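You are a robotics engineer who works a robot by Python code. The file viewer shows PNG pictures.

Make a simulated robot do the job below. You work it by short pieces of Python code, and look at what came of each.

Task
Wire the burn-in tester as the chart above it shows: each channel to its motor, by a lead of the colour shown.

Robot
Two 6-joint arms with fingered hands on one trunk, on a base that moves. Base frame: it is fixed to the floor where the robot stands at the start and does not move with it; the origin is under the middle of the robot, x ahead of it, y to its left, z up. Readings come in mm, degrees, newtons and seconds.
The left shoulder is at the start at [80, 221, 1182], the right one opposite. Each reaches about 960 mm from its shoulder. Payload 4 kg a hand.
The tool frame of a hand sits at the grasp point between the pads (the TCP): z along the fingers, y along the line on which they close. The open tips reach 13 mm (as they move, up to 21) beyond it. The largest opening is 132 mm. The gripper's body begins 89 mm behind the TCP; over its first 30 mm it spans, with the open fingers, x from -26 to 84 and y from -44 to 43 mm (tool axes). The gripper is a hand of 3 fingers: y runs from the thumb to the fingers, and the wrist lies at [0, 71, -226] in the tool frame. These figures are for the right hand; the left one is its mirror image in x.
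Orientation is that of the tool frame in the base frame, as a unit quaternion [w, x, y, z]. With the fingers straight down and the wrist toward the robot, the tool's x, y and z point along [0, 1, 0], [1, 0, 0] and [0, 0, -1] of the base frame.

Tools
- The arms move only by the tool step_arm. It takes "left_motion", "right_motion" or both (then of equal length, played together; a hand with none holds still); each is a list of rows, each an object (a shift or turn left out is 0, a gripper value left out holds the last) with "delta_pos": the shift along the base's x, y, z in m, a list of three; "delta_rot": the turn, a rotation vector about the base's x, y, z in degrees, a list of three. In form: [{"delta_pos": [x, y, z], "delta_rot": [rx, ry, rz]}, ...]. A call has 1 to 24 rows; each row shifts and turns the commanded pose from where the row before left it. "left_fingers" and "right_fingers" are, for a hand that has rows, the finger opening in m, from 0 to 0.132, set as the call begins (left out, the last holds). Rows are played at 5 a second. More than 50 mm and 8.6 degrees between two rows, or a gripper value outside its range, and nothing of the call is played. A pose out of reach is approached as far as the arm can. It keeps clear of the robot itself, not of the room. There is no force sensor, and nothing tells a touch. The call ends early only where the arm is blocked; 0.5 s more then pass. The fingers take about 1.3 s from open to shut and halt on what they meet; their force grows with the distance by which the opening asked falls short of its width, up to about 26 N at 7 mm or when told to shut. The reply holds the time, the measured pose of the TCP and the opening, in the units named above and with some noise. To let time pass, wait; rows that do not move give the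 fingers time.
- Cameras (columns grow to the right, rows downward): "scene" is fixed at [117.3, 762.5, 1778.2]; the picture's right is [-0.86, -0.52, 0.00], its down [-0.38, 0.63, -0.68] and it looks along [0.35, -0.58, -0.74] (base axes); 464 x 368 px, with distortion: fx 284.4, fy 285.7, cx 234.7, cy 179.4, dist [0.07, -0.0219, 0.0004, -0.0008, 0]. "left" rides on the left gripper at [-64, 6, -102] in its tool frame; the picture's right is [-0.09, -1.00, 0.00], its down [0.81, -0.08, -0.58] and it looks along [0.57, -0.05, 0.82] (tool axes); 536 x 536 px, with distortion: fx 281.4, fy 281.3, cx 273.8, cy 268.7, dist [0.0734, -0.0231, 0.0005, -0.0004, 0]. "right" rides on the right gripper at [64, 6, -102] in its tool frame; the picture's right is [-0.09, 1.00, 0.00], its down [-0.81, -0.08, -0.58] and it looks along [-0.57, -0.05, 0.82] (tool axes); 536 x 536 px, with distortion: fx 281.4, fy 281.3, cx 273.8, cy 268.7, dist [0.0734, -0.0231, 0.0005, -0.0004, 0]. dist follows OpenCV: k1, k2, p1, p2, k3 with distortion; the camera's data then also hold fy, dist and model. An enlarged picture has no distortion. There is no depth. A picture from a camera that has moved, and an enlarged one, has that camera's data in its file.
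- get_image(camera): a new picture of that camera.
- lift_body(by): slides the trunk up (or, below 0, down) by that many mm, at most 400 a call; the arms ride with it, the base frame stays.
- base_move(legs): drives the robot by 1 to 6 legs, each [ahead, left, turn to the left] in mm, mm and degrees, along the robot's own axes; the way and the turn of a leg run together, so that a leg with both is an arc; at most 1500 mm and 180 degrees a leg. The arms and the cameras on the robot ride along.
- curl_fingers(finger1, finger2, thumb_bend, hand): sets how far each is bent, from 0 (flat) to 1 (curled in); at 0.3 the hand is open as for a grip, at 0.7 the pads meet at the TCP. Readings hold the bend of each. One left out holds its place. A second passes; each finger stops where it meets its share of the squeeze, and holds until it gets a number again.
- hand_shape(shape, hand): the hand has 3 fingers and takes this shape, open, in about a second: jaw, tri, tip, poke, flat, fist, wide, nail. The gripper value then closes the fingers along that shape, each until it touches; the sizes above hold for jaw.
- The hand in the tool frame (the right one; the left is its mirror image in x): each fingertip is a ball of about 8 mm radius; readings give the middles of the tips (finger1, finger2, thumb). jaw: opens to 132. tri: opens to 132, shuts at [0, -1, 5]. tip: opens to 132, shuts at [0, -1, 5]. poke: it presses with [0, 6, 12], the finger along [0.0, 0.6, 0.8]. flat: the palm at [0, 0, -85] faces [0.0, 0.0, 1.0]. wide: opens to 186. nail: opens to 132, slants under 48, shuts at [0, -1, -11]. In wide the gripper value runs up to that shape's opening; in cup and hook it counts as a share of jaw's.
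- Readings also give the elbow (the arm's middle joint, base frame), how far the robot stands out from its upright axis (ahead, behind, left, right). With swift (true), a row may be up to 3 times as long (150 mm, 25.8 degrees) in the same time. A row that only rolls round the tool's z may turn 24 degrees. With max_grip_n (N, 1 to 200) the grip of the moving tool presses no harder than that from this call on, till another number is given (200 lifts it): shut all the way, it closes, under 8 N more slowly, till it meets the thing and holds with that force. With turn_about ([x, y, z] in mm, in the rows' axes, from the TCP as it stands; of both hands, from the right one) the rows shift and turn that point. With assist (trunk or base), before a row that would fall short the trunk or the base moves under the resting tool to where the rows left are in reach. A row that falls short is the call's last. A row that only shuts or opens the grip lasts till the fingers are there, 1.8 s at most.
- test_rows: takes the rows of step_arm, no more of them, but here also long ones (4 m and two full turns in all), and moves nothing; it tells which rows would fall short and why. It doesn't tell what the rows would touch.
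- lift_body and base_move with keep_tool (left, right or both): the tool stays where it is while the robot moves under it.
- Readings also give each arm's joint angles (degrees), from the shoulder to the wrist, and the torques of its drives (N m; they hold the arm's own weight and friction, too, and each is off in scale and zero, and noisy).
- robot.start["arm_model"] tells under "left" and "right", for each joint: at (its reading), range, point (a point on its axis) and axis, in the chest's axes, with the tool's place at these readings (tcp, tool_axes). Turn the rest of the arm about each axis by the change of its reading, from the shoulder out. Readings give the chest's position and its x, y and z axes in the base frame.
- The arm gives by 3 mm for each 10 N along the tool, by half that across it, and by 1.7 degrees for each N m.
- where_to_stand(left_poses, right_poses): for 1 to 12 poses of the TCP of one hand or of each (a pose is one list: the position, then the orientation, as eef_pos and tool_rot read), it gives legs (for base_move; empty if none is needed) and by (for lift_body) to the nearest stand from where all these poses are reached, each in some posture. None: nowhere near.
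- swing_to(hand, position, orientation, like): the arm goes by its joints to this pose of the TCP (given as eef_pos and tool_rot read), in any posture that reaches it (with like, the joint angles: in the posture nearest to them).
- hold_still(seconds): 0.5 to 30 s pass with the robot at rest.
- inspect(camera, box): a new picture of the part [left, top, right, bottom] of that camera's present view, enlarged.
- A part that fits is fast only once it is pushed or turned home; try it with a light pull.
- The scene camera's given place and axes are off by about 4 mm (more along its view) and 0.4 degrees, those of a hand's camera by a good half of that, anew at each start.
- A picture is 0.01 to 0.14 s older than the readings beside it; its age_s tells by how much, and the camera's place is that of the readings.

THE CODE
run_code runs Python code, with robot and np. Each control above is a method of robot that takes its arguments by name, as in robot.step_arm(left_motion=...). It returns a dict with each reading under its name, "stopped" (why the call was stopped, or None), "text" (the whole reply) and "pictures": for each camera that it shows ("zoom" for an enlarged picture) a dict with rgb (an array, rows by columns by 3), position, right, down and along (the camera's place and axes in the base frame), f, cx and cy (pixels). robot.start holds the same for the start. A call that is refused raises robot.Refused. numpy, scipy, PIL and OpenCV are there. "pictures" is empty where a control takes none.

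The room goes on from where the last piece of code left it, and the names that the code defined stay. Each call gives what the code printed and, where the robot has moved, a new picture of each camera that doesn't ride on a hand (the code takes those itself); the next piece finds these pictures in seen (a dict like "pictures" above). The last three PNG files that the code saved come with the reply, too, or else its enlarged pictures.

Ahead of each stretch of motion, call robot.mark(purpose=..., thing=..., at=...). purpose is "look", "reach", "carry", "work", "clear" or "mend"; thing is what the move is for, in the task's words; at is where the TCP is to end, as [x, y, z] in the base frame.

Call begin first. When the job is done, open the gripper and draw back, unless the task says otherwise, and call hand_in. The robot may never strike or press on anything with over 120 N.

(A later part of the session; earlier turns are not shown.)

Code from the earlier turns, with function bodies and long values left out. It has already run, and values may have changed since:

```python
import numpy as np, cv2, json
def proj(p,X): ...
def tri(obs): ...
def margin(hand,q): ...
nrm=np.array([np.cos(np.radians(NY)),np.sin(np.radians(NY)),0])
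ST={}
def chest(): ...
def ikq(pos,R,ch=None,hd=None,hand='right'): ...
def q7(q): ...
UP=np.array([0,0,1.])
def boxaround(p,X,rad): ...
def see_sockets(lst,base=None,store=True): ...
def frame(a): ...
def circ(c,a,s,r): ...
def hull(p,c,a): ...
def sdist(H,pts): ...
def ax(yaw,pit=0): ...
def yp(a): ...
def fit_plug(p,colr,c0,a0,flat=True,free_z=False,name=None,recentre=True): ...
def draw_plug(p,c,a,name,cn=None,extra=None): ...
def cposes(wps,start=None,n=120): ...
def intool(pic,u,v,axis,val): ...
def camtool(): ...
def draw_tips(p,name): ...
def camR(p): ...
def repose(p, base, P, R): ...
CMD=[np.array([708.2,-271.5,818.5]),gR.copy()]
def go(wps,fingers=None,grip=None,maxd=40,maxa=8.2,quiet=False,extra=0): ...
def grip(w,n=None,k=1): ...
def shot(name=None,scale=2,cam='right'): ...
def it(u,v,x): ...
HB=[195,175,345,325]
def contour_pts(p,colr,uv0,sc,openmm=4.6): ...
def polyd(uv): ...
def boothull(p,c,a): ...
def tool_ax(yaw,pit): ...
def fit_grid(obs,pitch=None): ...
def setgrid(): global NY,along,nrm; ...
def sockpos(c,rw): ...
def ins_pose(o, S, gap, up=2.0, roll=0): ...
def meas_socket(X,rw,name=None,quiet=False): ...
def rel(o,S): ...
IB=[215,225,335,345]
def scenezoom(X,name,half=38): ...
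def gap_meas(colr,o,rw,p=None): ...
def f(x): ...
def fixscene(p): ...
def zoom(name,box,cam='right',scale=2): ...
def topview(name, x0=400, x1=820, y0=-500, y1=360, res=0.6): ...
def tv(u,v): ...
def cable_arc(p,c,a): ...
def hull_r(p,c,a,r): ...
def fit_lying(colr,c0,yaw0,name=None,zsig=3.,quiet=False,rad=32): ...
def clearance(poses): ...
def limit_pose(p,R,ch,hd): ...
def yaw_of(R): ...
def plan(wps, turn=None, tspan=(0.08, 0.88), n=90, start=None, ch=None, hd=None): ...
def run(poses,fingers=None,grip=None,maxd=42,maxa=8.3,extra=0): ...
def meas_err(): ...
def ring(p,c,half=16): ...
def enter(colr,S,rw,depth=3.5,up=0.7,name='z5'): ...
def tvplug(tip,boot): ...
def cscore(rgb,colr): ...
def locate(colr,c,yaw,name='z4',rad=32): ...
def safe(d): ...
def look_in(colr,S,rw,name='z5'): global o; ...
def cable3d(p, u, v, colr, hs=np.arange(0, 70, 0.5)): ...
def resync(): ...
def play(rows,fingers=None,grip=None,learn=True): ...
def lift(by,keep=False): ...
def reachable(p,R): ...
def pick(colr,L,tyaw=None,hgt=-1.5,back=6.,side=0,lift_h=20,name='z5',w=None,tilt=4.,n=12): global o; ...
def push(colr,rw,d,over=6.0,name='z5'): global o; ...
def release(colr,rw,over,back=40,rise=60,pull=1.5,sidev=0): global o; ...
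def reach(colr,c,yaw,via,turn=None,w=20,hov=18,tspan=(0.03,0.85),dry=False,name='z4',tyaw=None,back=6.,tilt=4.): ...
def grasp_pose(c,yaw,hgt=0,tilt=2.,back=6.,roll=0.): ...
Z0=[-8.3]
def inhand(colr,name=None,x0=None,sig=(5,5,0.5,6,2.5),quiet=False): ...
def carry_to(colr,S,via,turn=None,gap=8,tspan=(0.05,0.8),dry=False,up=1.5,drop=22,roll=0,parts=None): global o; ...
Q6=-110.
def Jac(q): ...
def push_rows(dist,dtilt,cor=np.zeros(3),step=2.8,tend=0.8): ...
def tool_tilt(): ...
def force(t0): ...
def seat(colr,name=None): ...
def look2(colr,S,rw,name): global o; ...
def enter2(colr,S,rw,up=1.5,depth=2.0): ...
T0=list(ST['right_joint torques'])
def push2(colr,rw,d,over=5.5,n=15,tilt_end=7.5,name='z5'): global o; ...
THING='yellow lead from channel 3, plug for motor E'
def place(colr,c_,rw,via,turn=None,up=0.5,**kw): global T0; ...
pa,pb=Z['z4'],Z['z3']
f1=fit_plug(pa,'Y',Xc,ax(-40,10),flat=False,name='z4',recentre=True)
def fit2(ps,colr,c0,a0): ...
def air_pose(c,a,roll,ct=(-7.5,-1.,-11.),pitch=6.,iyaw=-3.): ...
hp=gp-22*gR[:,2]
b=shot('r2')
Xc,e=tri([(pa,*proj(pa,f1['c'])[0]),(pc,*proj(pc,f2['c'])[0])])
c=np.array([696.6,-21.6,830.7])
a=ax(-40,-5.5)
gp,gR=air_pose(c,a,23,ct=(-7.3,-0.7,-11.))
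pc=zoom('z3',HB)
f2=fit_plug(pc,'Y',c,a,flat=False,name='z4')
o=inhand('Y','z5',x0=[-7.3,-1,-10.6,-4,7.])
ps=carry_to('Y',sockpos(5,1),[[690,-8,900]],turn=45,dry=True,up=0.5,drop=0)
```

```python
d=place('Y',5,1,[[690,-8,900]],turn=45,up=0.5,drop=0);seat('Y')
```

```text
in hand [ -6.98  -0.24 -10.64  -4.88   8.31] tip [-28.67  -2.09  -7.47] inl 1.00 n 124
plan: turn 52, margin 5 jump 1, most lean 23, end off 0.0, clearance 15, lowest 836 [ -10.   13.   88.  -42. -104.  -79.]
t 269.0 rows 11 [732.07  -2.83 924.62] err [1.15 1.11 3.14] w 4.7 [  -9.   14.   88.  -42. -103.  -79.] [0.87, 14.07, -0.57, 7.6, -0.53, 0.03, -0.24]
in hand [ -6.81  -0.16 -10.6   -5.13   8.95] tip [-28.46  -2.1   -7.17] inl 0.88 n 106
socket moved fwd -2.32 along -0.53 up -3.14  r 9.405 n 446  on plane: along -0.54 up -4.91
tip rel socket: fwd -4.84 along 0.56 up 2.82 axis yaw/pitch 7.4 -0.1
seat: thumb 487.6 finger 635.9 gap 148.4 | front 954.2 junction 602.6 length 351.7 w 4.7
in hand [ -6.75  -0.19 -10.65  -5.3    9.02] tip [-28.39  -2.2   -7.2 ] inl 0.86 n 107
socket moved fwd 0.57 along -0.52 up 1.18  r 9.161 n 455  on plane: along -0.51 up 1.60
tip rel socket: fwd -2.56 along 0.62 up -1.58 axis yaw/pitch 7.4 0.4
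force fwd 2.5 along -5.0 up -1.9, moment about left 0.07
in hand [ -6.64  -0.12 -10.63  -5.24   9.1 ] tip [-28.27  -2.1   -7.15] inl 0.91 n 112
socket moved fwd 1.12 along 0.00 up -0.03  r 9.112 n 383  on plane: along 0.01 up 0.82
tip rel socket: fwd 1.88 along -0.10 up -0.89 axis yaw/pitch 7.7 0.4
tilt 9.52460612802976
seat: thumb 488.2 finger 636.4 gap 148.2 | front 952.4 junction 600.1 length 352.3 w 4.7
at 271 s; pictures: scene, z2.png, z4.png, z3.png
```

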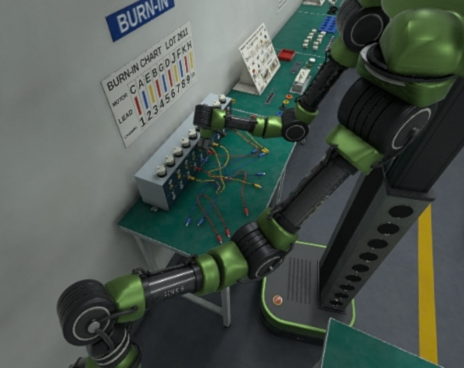

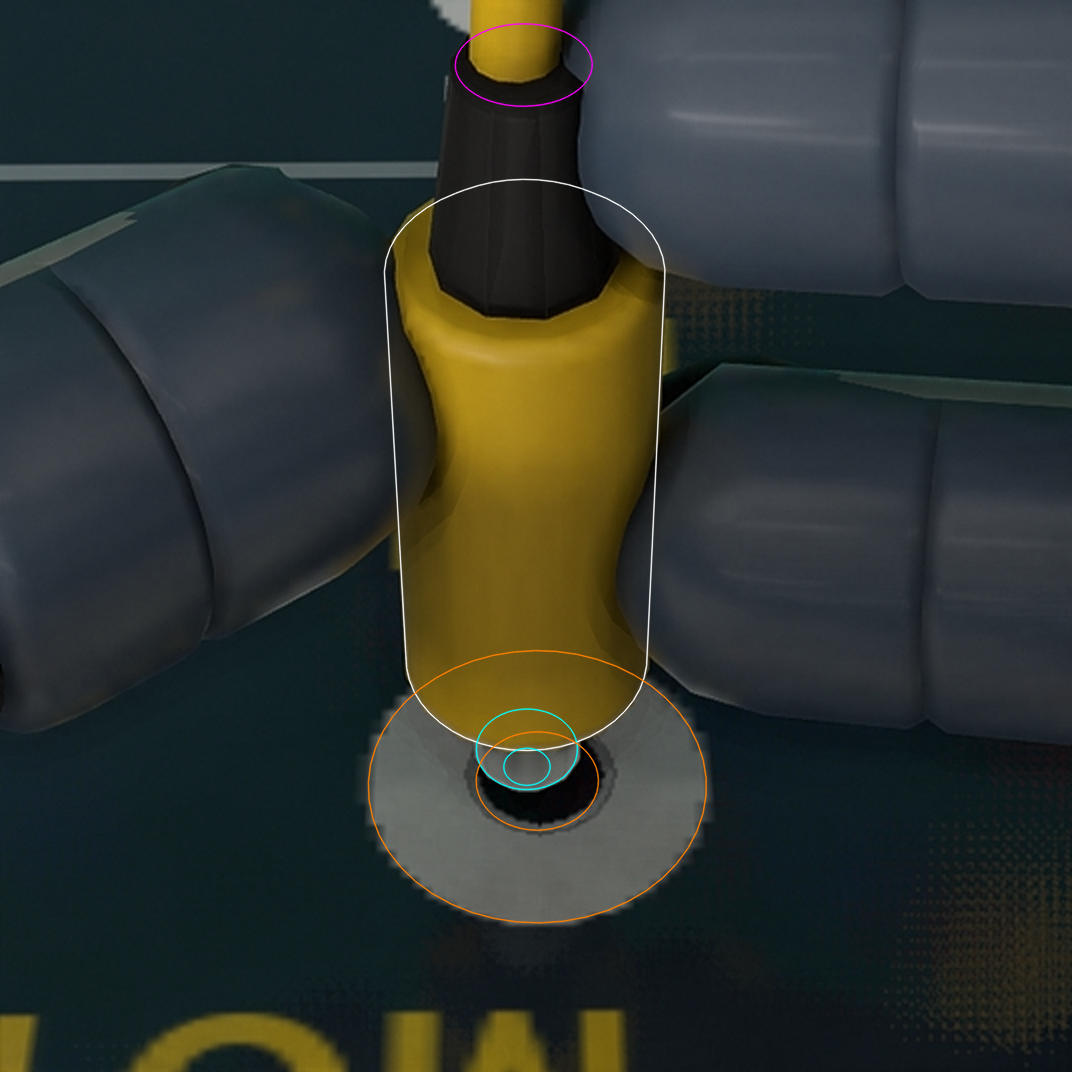

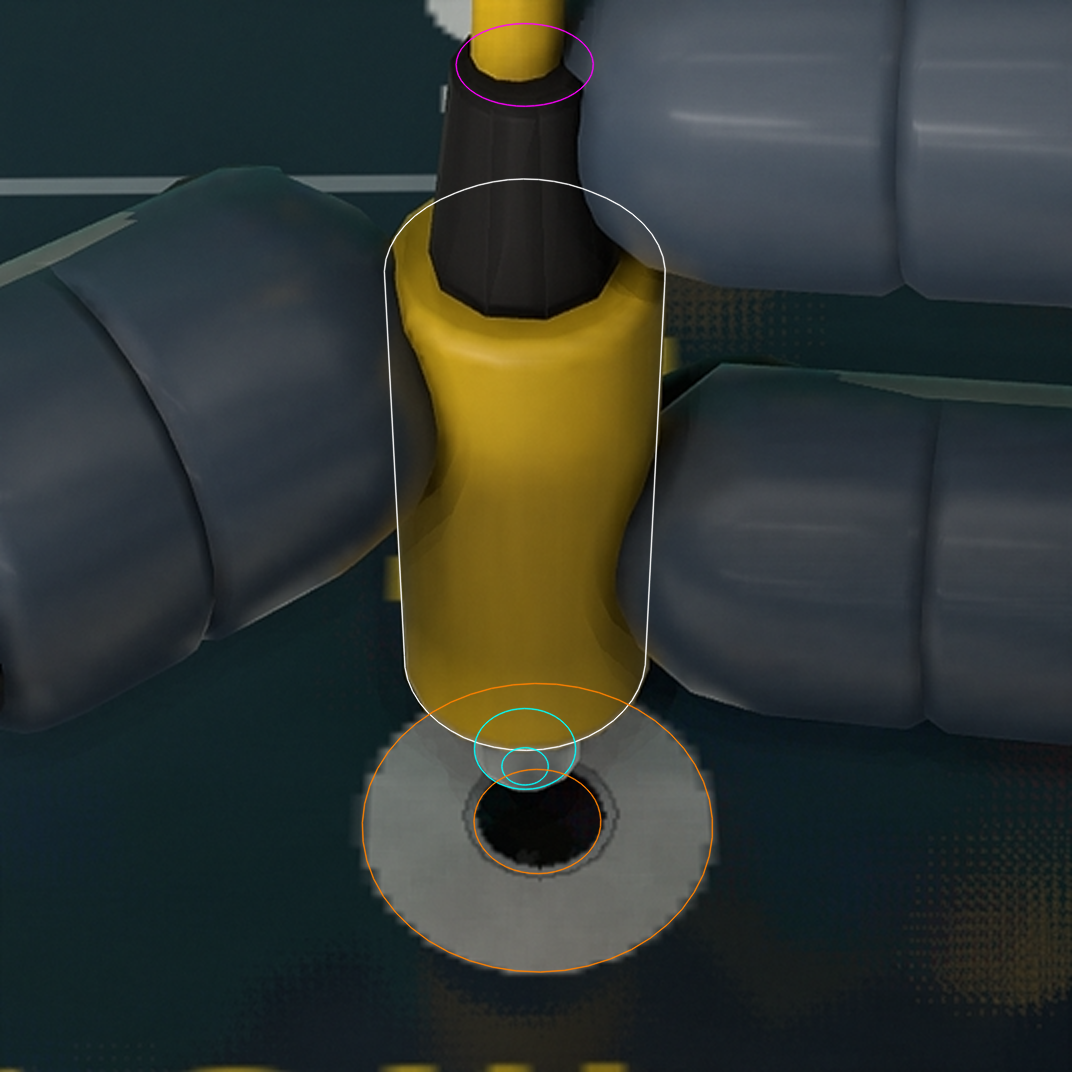

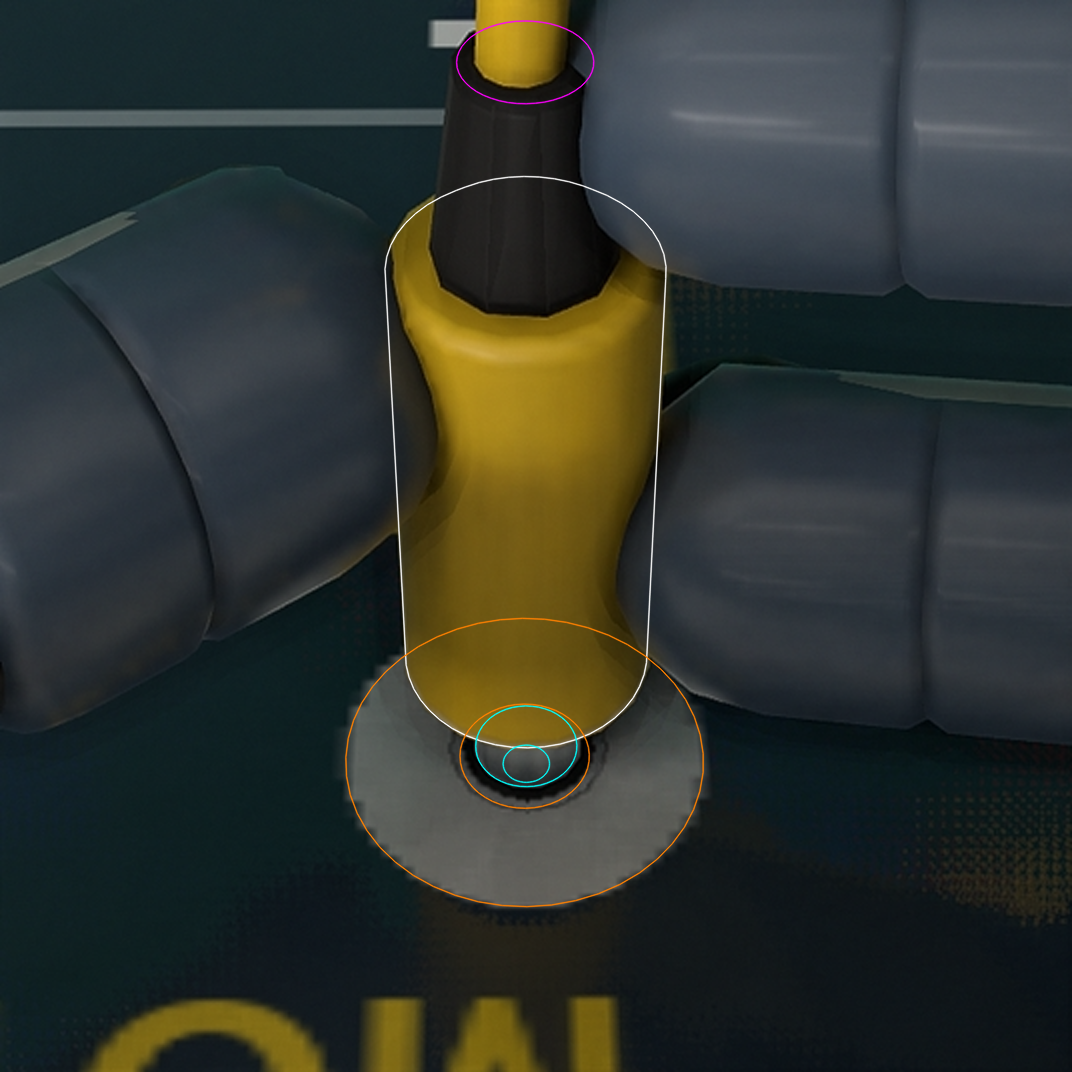

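```python
def push2(colr,rw,d,over=5.5,n=15,tilt_end=7.5,rise=3.5,name='z5',depth=None):
    global o
    dist=9-(min(d@nrm,1.7) if depth is None else depth)+over
    rows=push_rows(dist,max(0,tilt_end-tool_tilt()),step=2.7);k=len(rows);wts=np.array([1.0 if i<k-1 else 0.3 for i in range(k)]);wts/=wts.sum()
    for r_,w_ in zip(rows,wts): r_['delta_pos'][2]+=rise*w_/1000
    r=play(rows+[{'delta_pos':[0,0,0]}],0,n)
    e=meas_err();give=-e@nrm;print('t %.1f give %.1f'%(r['time'],give));W=force(T0);seat(colr)
    o=inhand(colr,None,x0=o['x']) or o
    return gap_meas(colr,o,rw,zoom(name,IB)),float(np.clip(W[:3]@nrm*0.3,2.5,7))
g,over=push2('Y',1,d,n=18,rise=1.5,depth=1.)
```

```text
t 272.3 give 4.4
force fwd 16.2 along -4.4 up 0.1, moment about left 1.02
seat: thumb 506.0 finger 642.5 gap 136.5 | front 937.9 junction 589.0 length 348.8 w 4.7
in hand [ -5.98   0.39 -10.54  -5.14  10.99] tip [-27.49  -1.54  -6.34] inl 0.80 n 107
gap barrel to panel 0.10 mm (edge 0.05, contrast 5.00)
at 272 s; pictures: scene, z5.png
```

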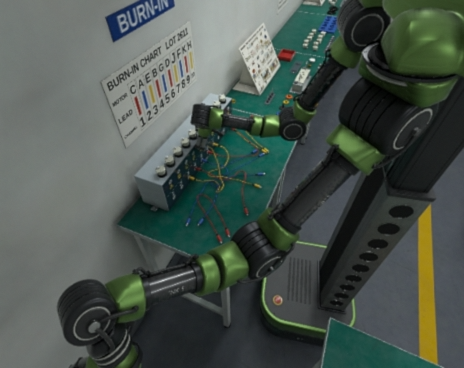

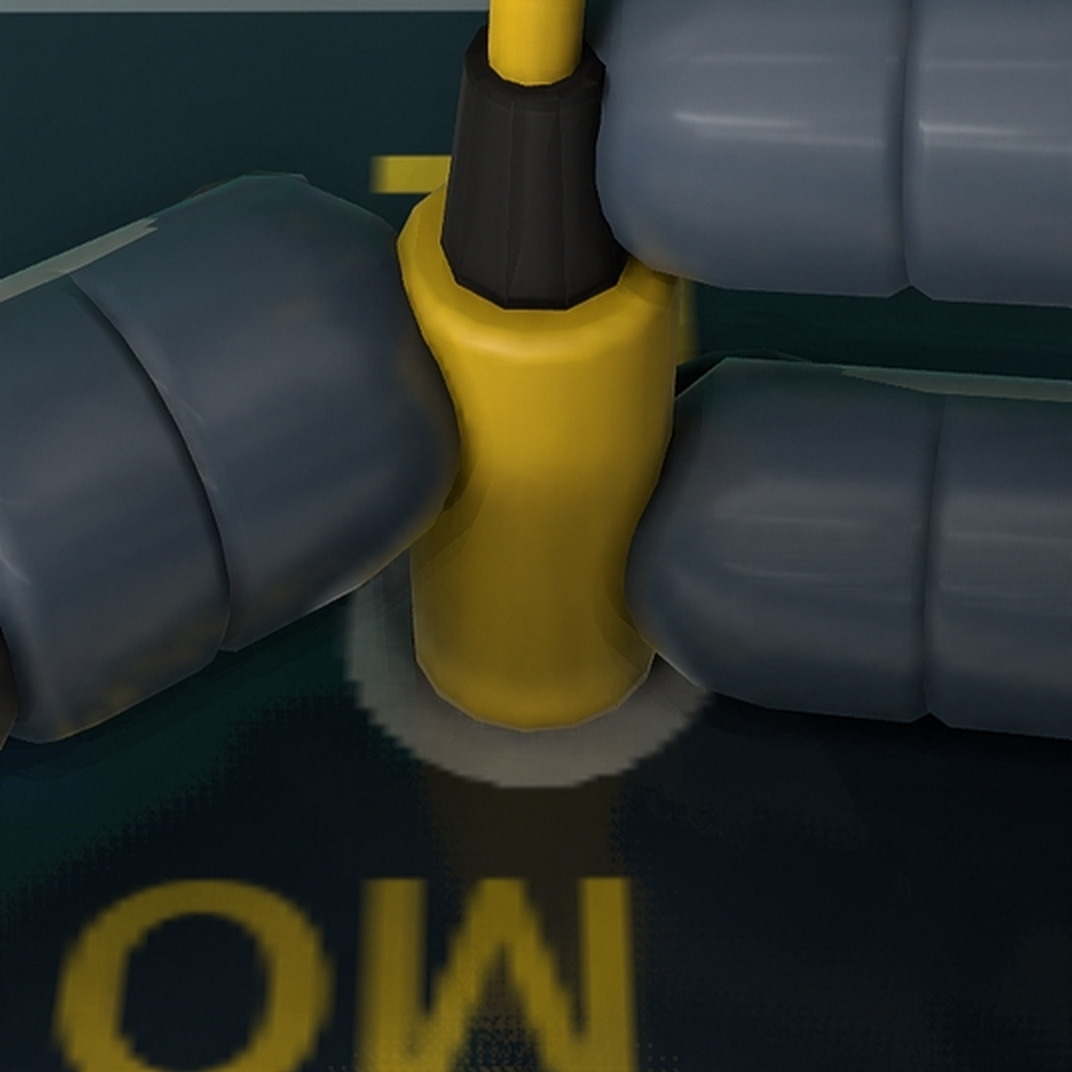

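```python
release('Y',1,over,back=35,rise=36);topview('top',res=0.55);shot('r2')
```

```text
pull [-0.63, 16.88, -0.23, 8.75, -0.68, 0.64, 0.12]
gap barrel to panel 0.10 mm (edge 0.10, contrast 4.81)
t 275.0 cmd [711.31  -4.59 960.54] meas-cmd [ 1.09 -0.51  0.86] [-0.21 -0.39  0.39] w 22.1
at 275 s; pictures: scene, top.png, r2.png
```

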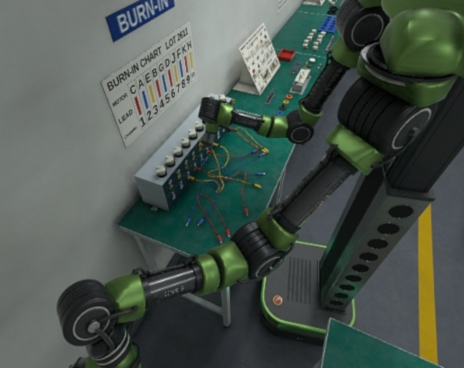

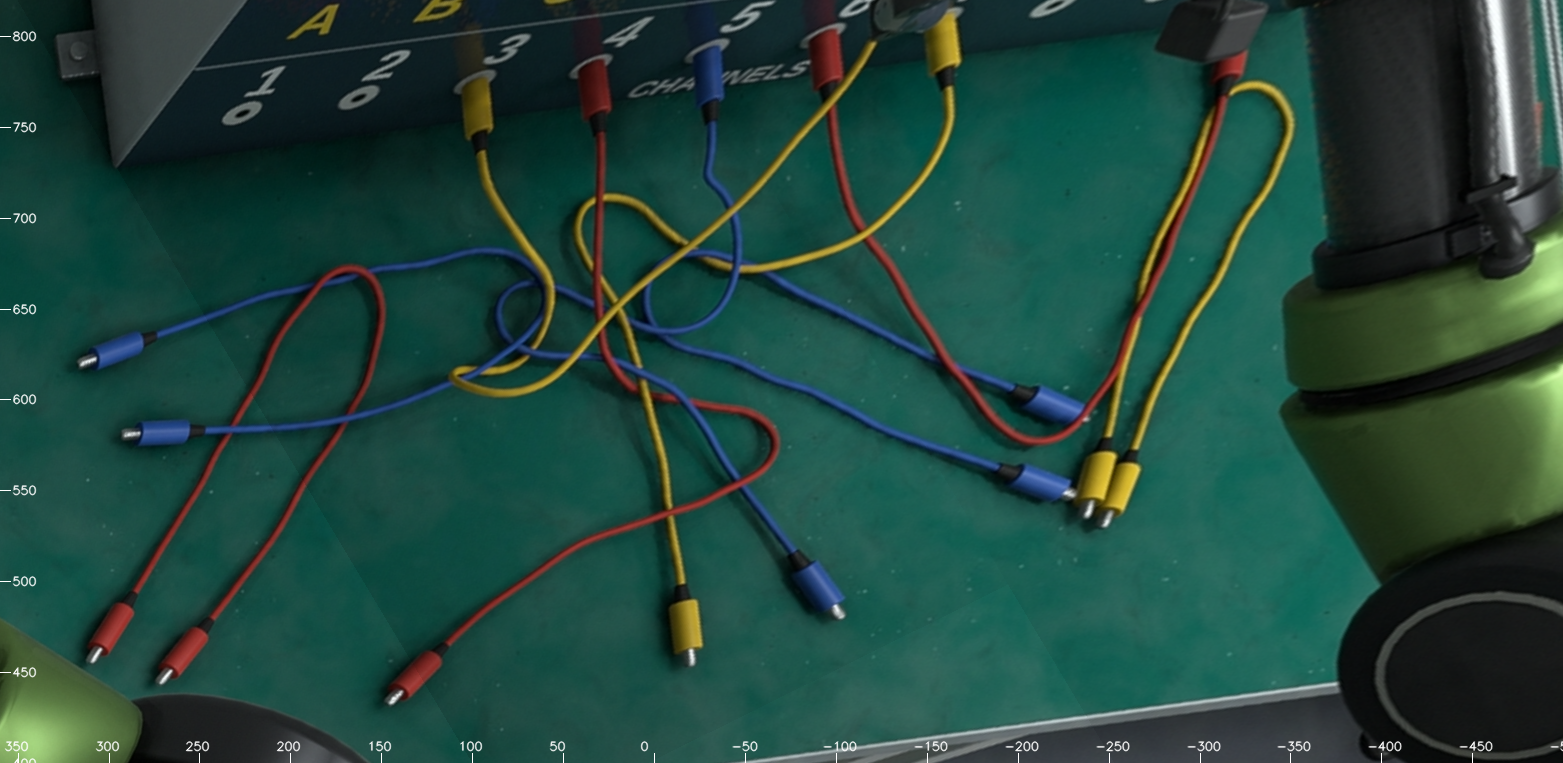

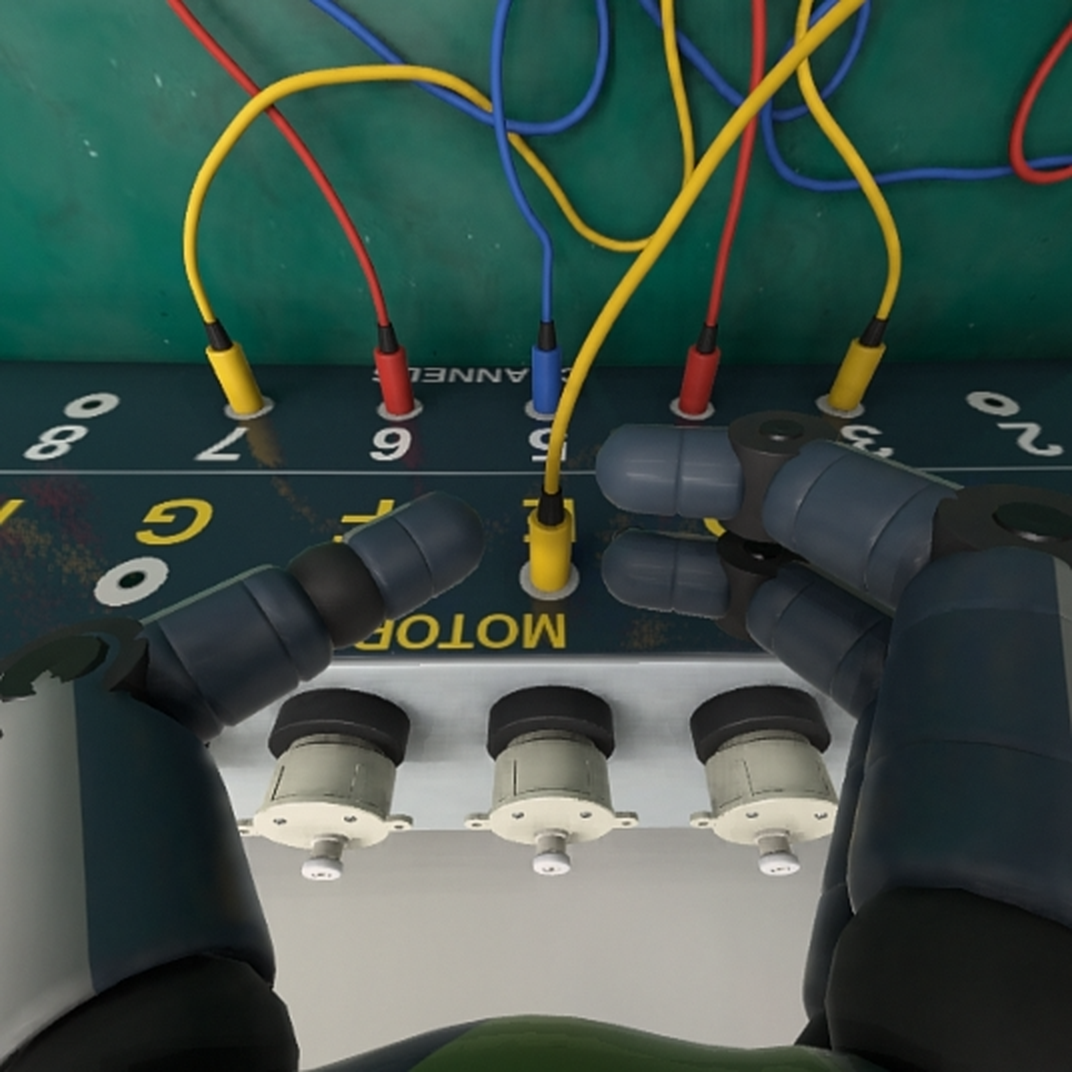

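```python
ch0,hd0=chest()
def okq(p,R,z):
    ch=ch0.copy();ch[2]=z;q=ikq(p,R,ch,hd0)
    if q is None: return '   --   '
    return ('%3.0f/%4.0f'%(q[2],q[4]))+(' ' if q[2]>38 and margin('right',q)>3 and q[4]>Q6-1 else '!')
oo=dict(at=tool_ax(-4,0),tipt=np.array([-29.5,-2.6,-7.]))
items={}
for nm,(tip,boot) in dict(B1b=((121,435),(204,430)),B1a=((78,366),(158,337)),R1a=((90,663),(134,594)),R1b=((158,684),(211,620)),R2b=((387,703),(443,644)),Y2a=((692,666),(682,585)),B2a=((845,617),(795,551)),B3a=((1080,497),(1001,471)),B3b=((1090,418),(1012,389))).items():
    c,yaw=tvplug(tip,boot);print(nm,c,round(yaw));items[nm]=grasp_pose(c,yaw+2.5,0,2.5)
items['R3b']=grasp_pose([792,-316,805.5],3,0,5);items['R4a']=grasp_pose([746,-435,805.5],6,0,2.5);items['Y3']=grasp_pose([555,-250,805.5],167,0,2.5)
for cc,rw in [(1,0),(2,0),(8,0),(9,0),(10,0),(1,1),(2,1),(3,1),(4,1),(6,1),(7,1),(8,1),(9,1),(10,1)]:
    items['S%d,%d'%(cc,rw)]=ins_pose(oo,sockpos(cc,rw),-14,up=3)
zs=[1330,1360,1390,1420,1450,1480,1510,1540,1570]
print('       ',' '.join('%9d'%z for z in zs))
for k,(p,R) in items.items(): print('%-7s'%k,' '.join(okq(p,R,z) for z in zs))
```

```text
B1b [582.09 271.12 805.5 ] 93
B1a [626.5  295.57 805.5 ] 110
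R1a [473.9  298.67 805.5 ] 147
R1b [461.01 258.84 805.5 ] 140
R2b [449.21 132.09 805.5 ] 136
Y2a [475.48 -17.91 805.5 ] -173
B2a [498.4 -91.3 805.5] -143
B3a [ 553.64 -212.75  805.5 ] -108
B3b [ 597.9  -218.52  805.5 ] -110
             1330      1360      1390      1420      1450      1480      1510      1540      1570
B1b      85/ -77   81/ -73   76/ -69   70/ -64   63/ -60   55/ -55   45/ -49   29/ -42!    --   
B1a      77/ -66   72/ -61   67/ -56   60/ -51   53/ -46   42/ -39   26/ -31!    --       --   
R1a      95/ -65!  90/ -61!  86/ -56!  80/ -50!  74/ -45!  67/ -40!  59/ -34!  49/ -27!  35/ -18!
R1b     103/ -68   98/ -63   94/ -58   89/ -53   83/ -48   76/ -43   69/ -37   61/ -31   51/ -24 
R2b     121/ -68  117/ -63  112/ -58  107/ -53  101/ -48   95/ -43   89/ -38   82/ -33   74/ -27 
Y2a     126/ -97  121/ -93  116/ -89  111/ -85  105/ -81  100/ -77   93/ -74   86/ -70   79/ -66 
B2a     121/-125! 116/-121! 111/-117! 106/-113! 101/-109   95/-105   89/-101   82/ -96   74/ -92 
B3a     110/-148! 106/-143! 102/-138!  96/-133!  91/-128!  85/-122!  78/-117!  71/-112!  62/-105 
B3b     103/-146!  99/-142!  94/-137!  89/-132!  83/-127!  77/-121!  70/-116!  61/-110   51/-103 
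R3b      84/ -89   79/ -85   74/ -81   68/ -77   61/ -72   53/ -68   42/ -62   22/ -54!    --   
R4a      85/ -81   81/ -77   76/ -73   70/ -68   63/ -64   55/ -59   45/ -54   29/ -47!    --   
Y3      117/-115! 112/-111  107/-107  102/-103   97/ -99   91/ -95   85/ -91   77/ -87   69/ -82 
S1,0     38/-109!  27/-102!    --       --       --       --       --       --       --   
S2,0     57/-113!  51/-109   44/-104   34/ -98!    --       --       --       --       --   
S8,0     92/ -99   88/ -96   83/ -92   78/ -88   73/ -84   66/ -80   59/ -76   50/ -71   37/ -65!
S9,0     91/ -95   87/ -91   82/ -87   77/ -83   72/ -79   65/ -75   58/ -71   48/ -66   35/ -59!
S10,0    88/ -90   84/ -86   80/ -82   75/ -78   69/ -74   62/ -70   54/ -65   44/ -60   26/ -52!
S1,1     55/-122!  51/-118!  46/-114!  39/-110   29/-104!    --       --       --       --   
S2,1     69/-124!  66/-121!  62/-118!  58/-114!  52/-110   45/-105   36/ -99!    --       --   
S3,1     80/-124!  77/-121!  73/-118!  70/-115!  65/-111!  60/-107   53/-103   45/ -97   33/ -91!
S4,1     88/-123!  85/-120!  82/-117!  78/-114!  74/-110   69/-106   64/-102   57/ -98   49/ -93 
S6,1     98/-118!  95/-115!  92/-112!  89/-108   85/-105   81/-101   76/ -97   70/ -93   63/ -89 
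S7,1    100/-114!  98/-111!  95/-108   91/-104   88/-101   83/ -97   78/ -93   73/ -90   67/ -85 
S8,1    101/-110   99/-107   96/-103   92/-100   88/ -96   84/ -93   79/ -89   74/ -85   68/ -81 
S9,1    100/-106   98/-102   95/ -99   91/ -95   87/ -92   83/ -88   78/ -84   73/ -80   66/ -76 
S10,1    98/-101   95/ -98   92/ -94   89/ -91   85/ -87   80/ -83   75/ -79   70/ -75   63/ -71
at 275 s; pictures: none, as the robot has not moved
```

```python
for cc,rw in [(1,0),(2,0),(1,1),(2,1),(3,1)]:
    for rl in (0,5,9):
        for up_,gp_ in ((0,7),(7,-14)):
            p,R=ins_pose(oo,sockpos(cc,rw),gp_,up=up_,roll=rl)
            print('S%d,%d r%d t%d'%(cc,rw,rl,up_),' '.join(okq(p,R,z) for z in zs))
for k in ('R1a','R1b','R2b'):
    p,R=items[k];print(k,ikq(p,R))
```

```text
S1,0 r0 t0  43/-113!  34/-107!    --       --       --       --       --       --       --   
S1,0 r0 t7  43/-109   35/-104!  17/ -94!    --       --       --       --       --       --   
S1,0 r5 t0  50/-113!  44/-108   35/-102!    --       --       --       --       --       --   
S1,0 r5 t7  51/-108   45/-104   36/ -98!  16/ -87!    --       --       --       --       --   
S1,0 r9 t0  55/-112!  49/-108   42/-102   31/ -95!    --       --       --       --       --   
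S1,0 r9 t7  56/-108   50/-103   43/ -98   32/ -91!    --       --       --       --       --   
S2,0 r0 t0  60/-117!  55/-113!  48/-108   39/-103   25/ -94!    --       --       --       --   
S2,0 r0 t7  61/-112!  55/-108   49/-104   40/ -98   25/ -91!    --       --       --       --   
S2,0 r5 t0  65/-116!  60/-112!  54/-107   47/-102   37/ -96!  15/ -84!    --       --       --   
S2,0 r5 t7  66/-111!  61/-107   55/-103   48/ -98   38/ -91!  18/ -81!    --       --       --   
S2,0 r9 t0  68/-115!  64/-111   58/-106   52/-101   43/ -96   31/ -88!    --       --       --   
S2,0 r9 t7  69/-110   64/-106   59/-101   52/ -96   44/ -91   32/ -83!    --       --       --   
S1,1 r0 t0  58/-126!  54/-122!  50/-118!  44/-114!  36/-108!  21/-100!    --       --       --   
S1,1 r0 t7  59/-121!  55/-118!  50/-114!  45/-110   37/-105!  23/ -97!    --       --       --   
S1,1 r5 t0  63/-125!  60/-122!  56/-118!  51/-114!  45/-109   36/-103!  20/ -94!    --       --   
S1,1 r5 t7  64/-120!  61/-117!  57/-113!  52/-109   46/-104   37/ -99!  23/ -91!    --       --   
S1,1 r9 t0  67/-125!  64/-121!  60/-117!  56/-113!  50/-109   43/-103   33/ -97!    --       --   
S1,1 r9 t7  68/-120!  65/-116!  61/-112!  57/-108   51/-104   44/ -99   34/ -92!    --       --   
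S2,1 r0 t0  72/-128!  69/-125!  65/-121!  61/-118!  56/-114!  49/-109   41/-104   28/ -96!    --   
S2,1 r0 t7  72/-123!  69/-120!  66/-116!  61/-113!  56/-109   50/-105   41/ -99   29/ -92!    --   
S2,1 r5 t0  76/-127!  73/-124!  70/-121!  66/-117!  61/-113!  55/-108   48/-103   39/ -97   23/ -88!
S2,1 r5 t7  76/-122!  74/-119!  70/-115!  66/-112!  62/-108   56/-103   49/ -98   40/ -93   24/ -84!
S2,1 r9 t0  78/-127!  76/-123!  73/-120!  69/-116!  64/-112!  59/-107   53/-102   45/ -97   33/ -89!
S2,1 r9 t7  79/-121!  77/-118!  73/-114!  70/-111   65/-106   60/-102   54/ -97   46/ -92   34/ -85!
S3,1 r0 t0  82/-128!  79/-125!  76/-122!  72/-118!  68/-115!  63/-111   57/-106   49/-101   39/ -95 
S3,1 r0 t7  83/-123!  80/-120!  77/-117!  73/-113!  68/-110   63/-106   57/-101   49/ -97   39/ -91 
S3,1 r5 t0  85/-128!  82/-124!  79/-121!  76/-117!  72/-113!  67/-109   61/-105   55/-100   46/ -95 
S3,1 r5 t7  86/-122!  83/-119!  80/-115!  76/-112!  72/-108   67/-104   62/-100   55/ -95   46/ -90 
S3,1 r9 t0  87/-127!  85/-124!  82/-120!  78/-116!  74/-112!  70/-108   64/-104   58/ -99   50/ -93 
S3,1 r9 t7  88/-121!  86/-118!  83/-114!  79/-111   75/-107   70/-103   65/ -98   59/ -94   51/ -88 
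R1a [ -45.58   11.64   69.63   -2.97  -41.45 -171.44]
R1b [ -46.24    4.61   78.58   -9.96  -44.25 -160.51]
R2b [ -39.31  -13.62   97.32   -7.17  -44.3  -164.91]
at 275 s; pictures: none, as the robot has not moved
```

```python
THING='blue lead, plug for channel 2'
c,yaw=tvplug((121,435),(204,430))
gp,gR=grasp_pose(c,yaw+2.5,18,2.5,6.5);DZ=-85
ps=plan([[660,90,965],[600,230,930],(gp-DZ*UP,gR)],turn=85,tspan=(0.05,0.9));assert ps is not None
robot.mark(purpose='reach',thing=THING,at=(gp-18*UP).tolist())
run(ps,fingers=19,grip=200)
lift(DZ)
L=locate('B',c,yaw,'z4');shot('r2')
```

```text
plan: turn 83, margin 5 jump 1, most lean 10, end off 0.0, clearance 27, lowest 903 [ -40.   17.   80.  -32.  -72. -121.]
t 278.0 rows 12 cmd [582.43 264.99 900.21] meas-cmd [ 1.47  0.11 -0.41] [0.26 0.04 0.38] w 18.5 [ -40.   16.   81.  -32.  -72. -122.]
lift: chest [  0.1   0.7 -85.6] tcp [ -1.5   0.1 -84.6]
err [0.53 0.6  0.14]
lying [578.38 273.65 805.45] yaw 92.8 dr 0.02 inl 0.92 n 241 in tool [-8.6   3.13 10.14]
at 280 s; pictures: scene, z4.png, r2.png
```

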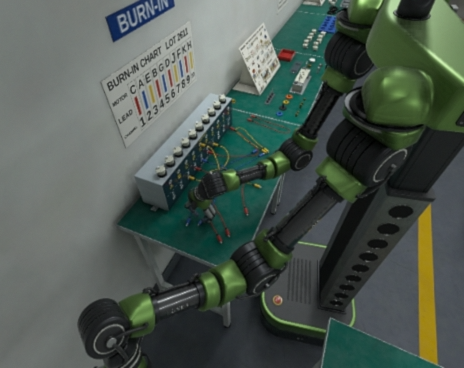

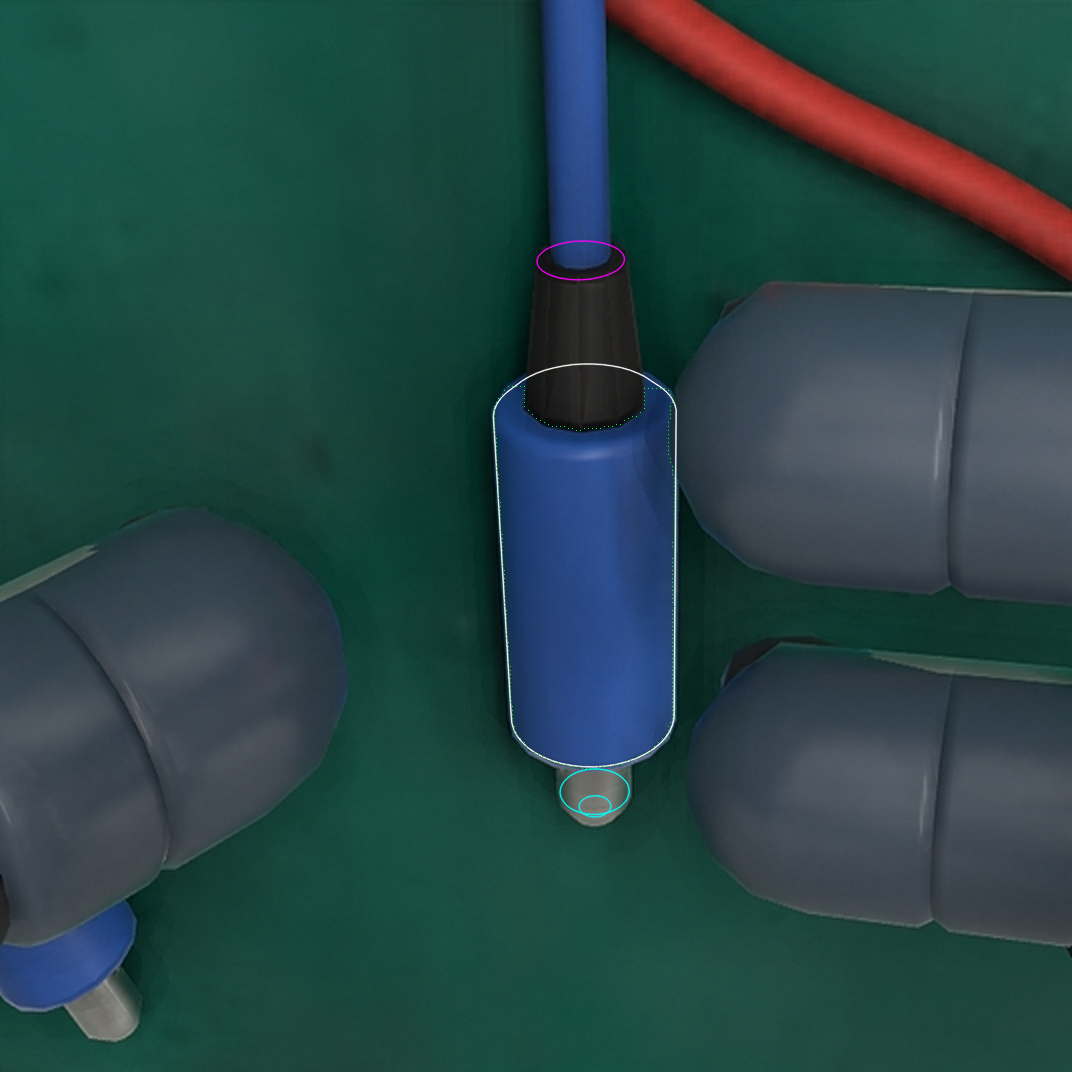

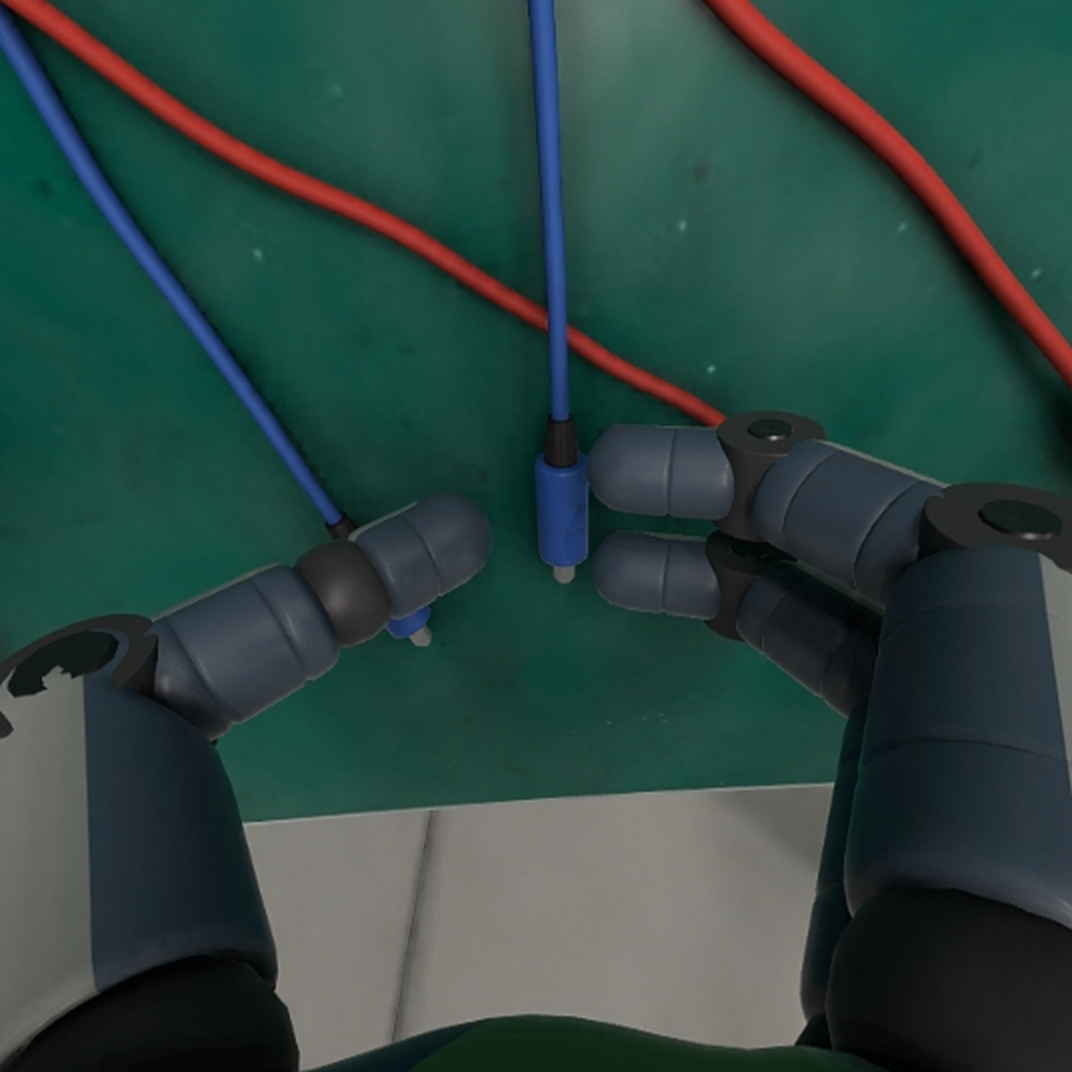

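```python
def pick2(colr,L,dyaw=2.5,hgt=-0.7,back=6.5,side=0,lift_h=20,w=None,tilt=2.5,n=200,roll=0.,name='z5'):
    global o
    yaw=L['yaw']+dyaw
    gp,gR=grasp_pose(L['c']+side*np.cross(UP,ax(yaw)),yaw,hgt,back=back,tilt=tilt,roll=roll);tq0=list(ST['right_joint torques'])
    assert reachable(gp,gR),'out of reach';assert clearance([(gp,gR)])[0]>2,'panel'
    wps=[(gp,gR)]
    if np.linalg.norm((gp-CMD[0])[:2])>4: wps=[(gp+UP*min(14,CMD[0][2]-gp[2]),gR)]+wps
    go(wps,maxd=8,quiet=True,fingers=w,grip=200 if w else None);e=meas_err();zz=CMD[0][2]+e[2];print('down: z %.1f'%zz,e);force(tq0)
    zoom('z2',HB)
    assert zz<800.6,'not down'
    grip(0,6);seat(colr)
    grip(0,n,k=3);s=seat(colr,'z3')
    robot.mark(purpose='carry',thing=THING,at=(CMD[0]+lift_h*UP).tolist())
    go([(CMD[0]+UP*lift_h,CMD[1])],maxd=7,quiet=True);s=seat(colr)
    o=inhand(colr,name,x0=[-7,-1,Z0[0],-3.5,0]);return o
Z0[0]=-7.0;pick2('B',L);
```

```text
down: z 799.2 [ 0.78 -0.84  2.74]
force fwd -2.6 along -1.7 up -2.8, moment about left -0.54
t 281.9 w 7.6 [[11.4, 9.5, -10.3], [-12.0, 10.5, -10.8], [-0.6, -13.2, -13.5]] meas-cmd [ 1.55 -0.91  2.14]
seat: thumb 474.0 finger 610.0 gap 136.0 | front 941.3 junction 552.8 length 388.5 w 7.6
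t 283.1 w 6.2 [[11.4, 9.5, -10.3], [-12.6, 11.2, -10.0], [-0.8, -10.3, -15.3]] meas-cmd [ 1.25 -1.21  2.24]
seat: thumb 525.2 finger 614.4 gap 89.1 | front 940.4 junction 549.6 length 390.8 w 6.2
seat: thumb 523.9 finger 587.9 gap 64.0 | front 882.2 junction 577.5 length 304.7 w 2.6
in hand [-3.14 -2.13 -6.97 -3.64  0.24] tip [-25.09  -3.53  -6.87] inl 0.32 n 65
at 284 s; pictures: scene, z2.png, z3.png, z5.png
```

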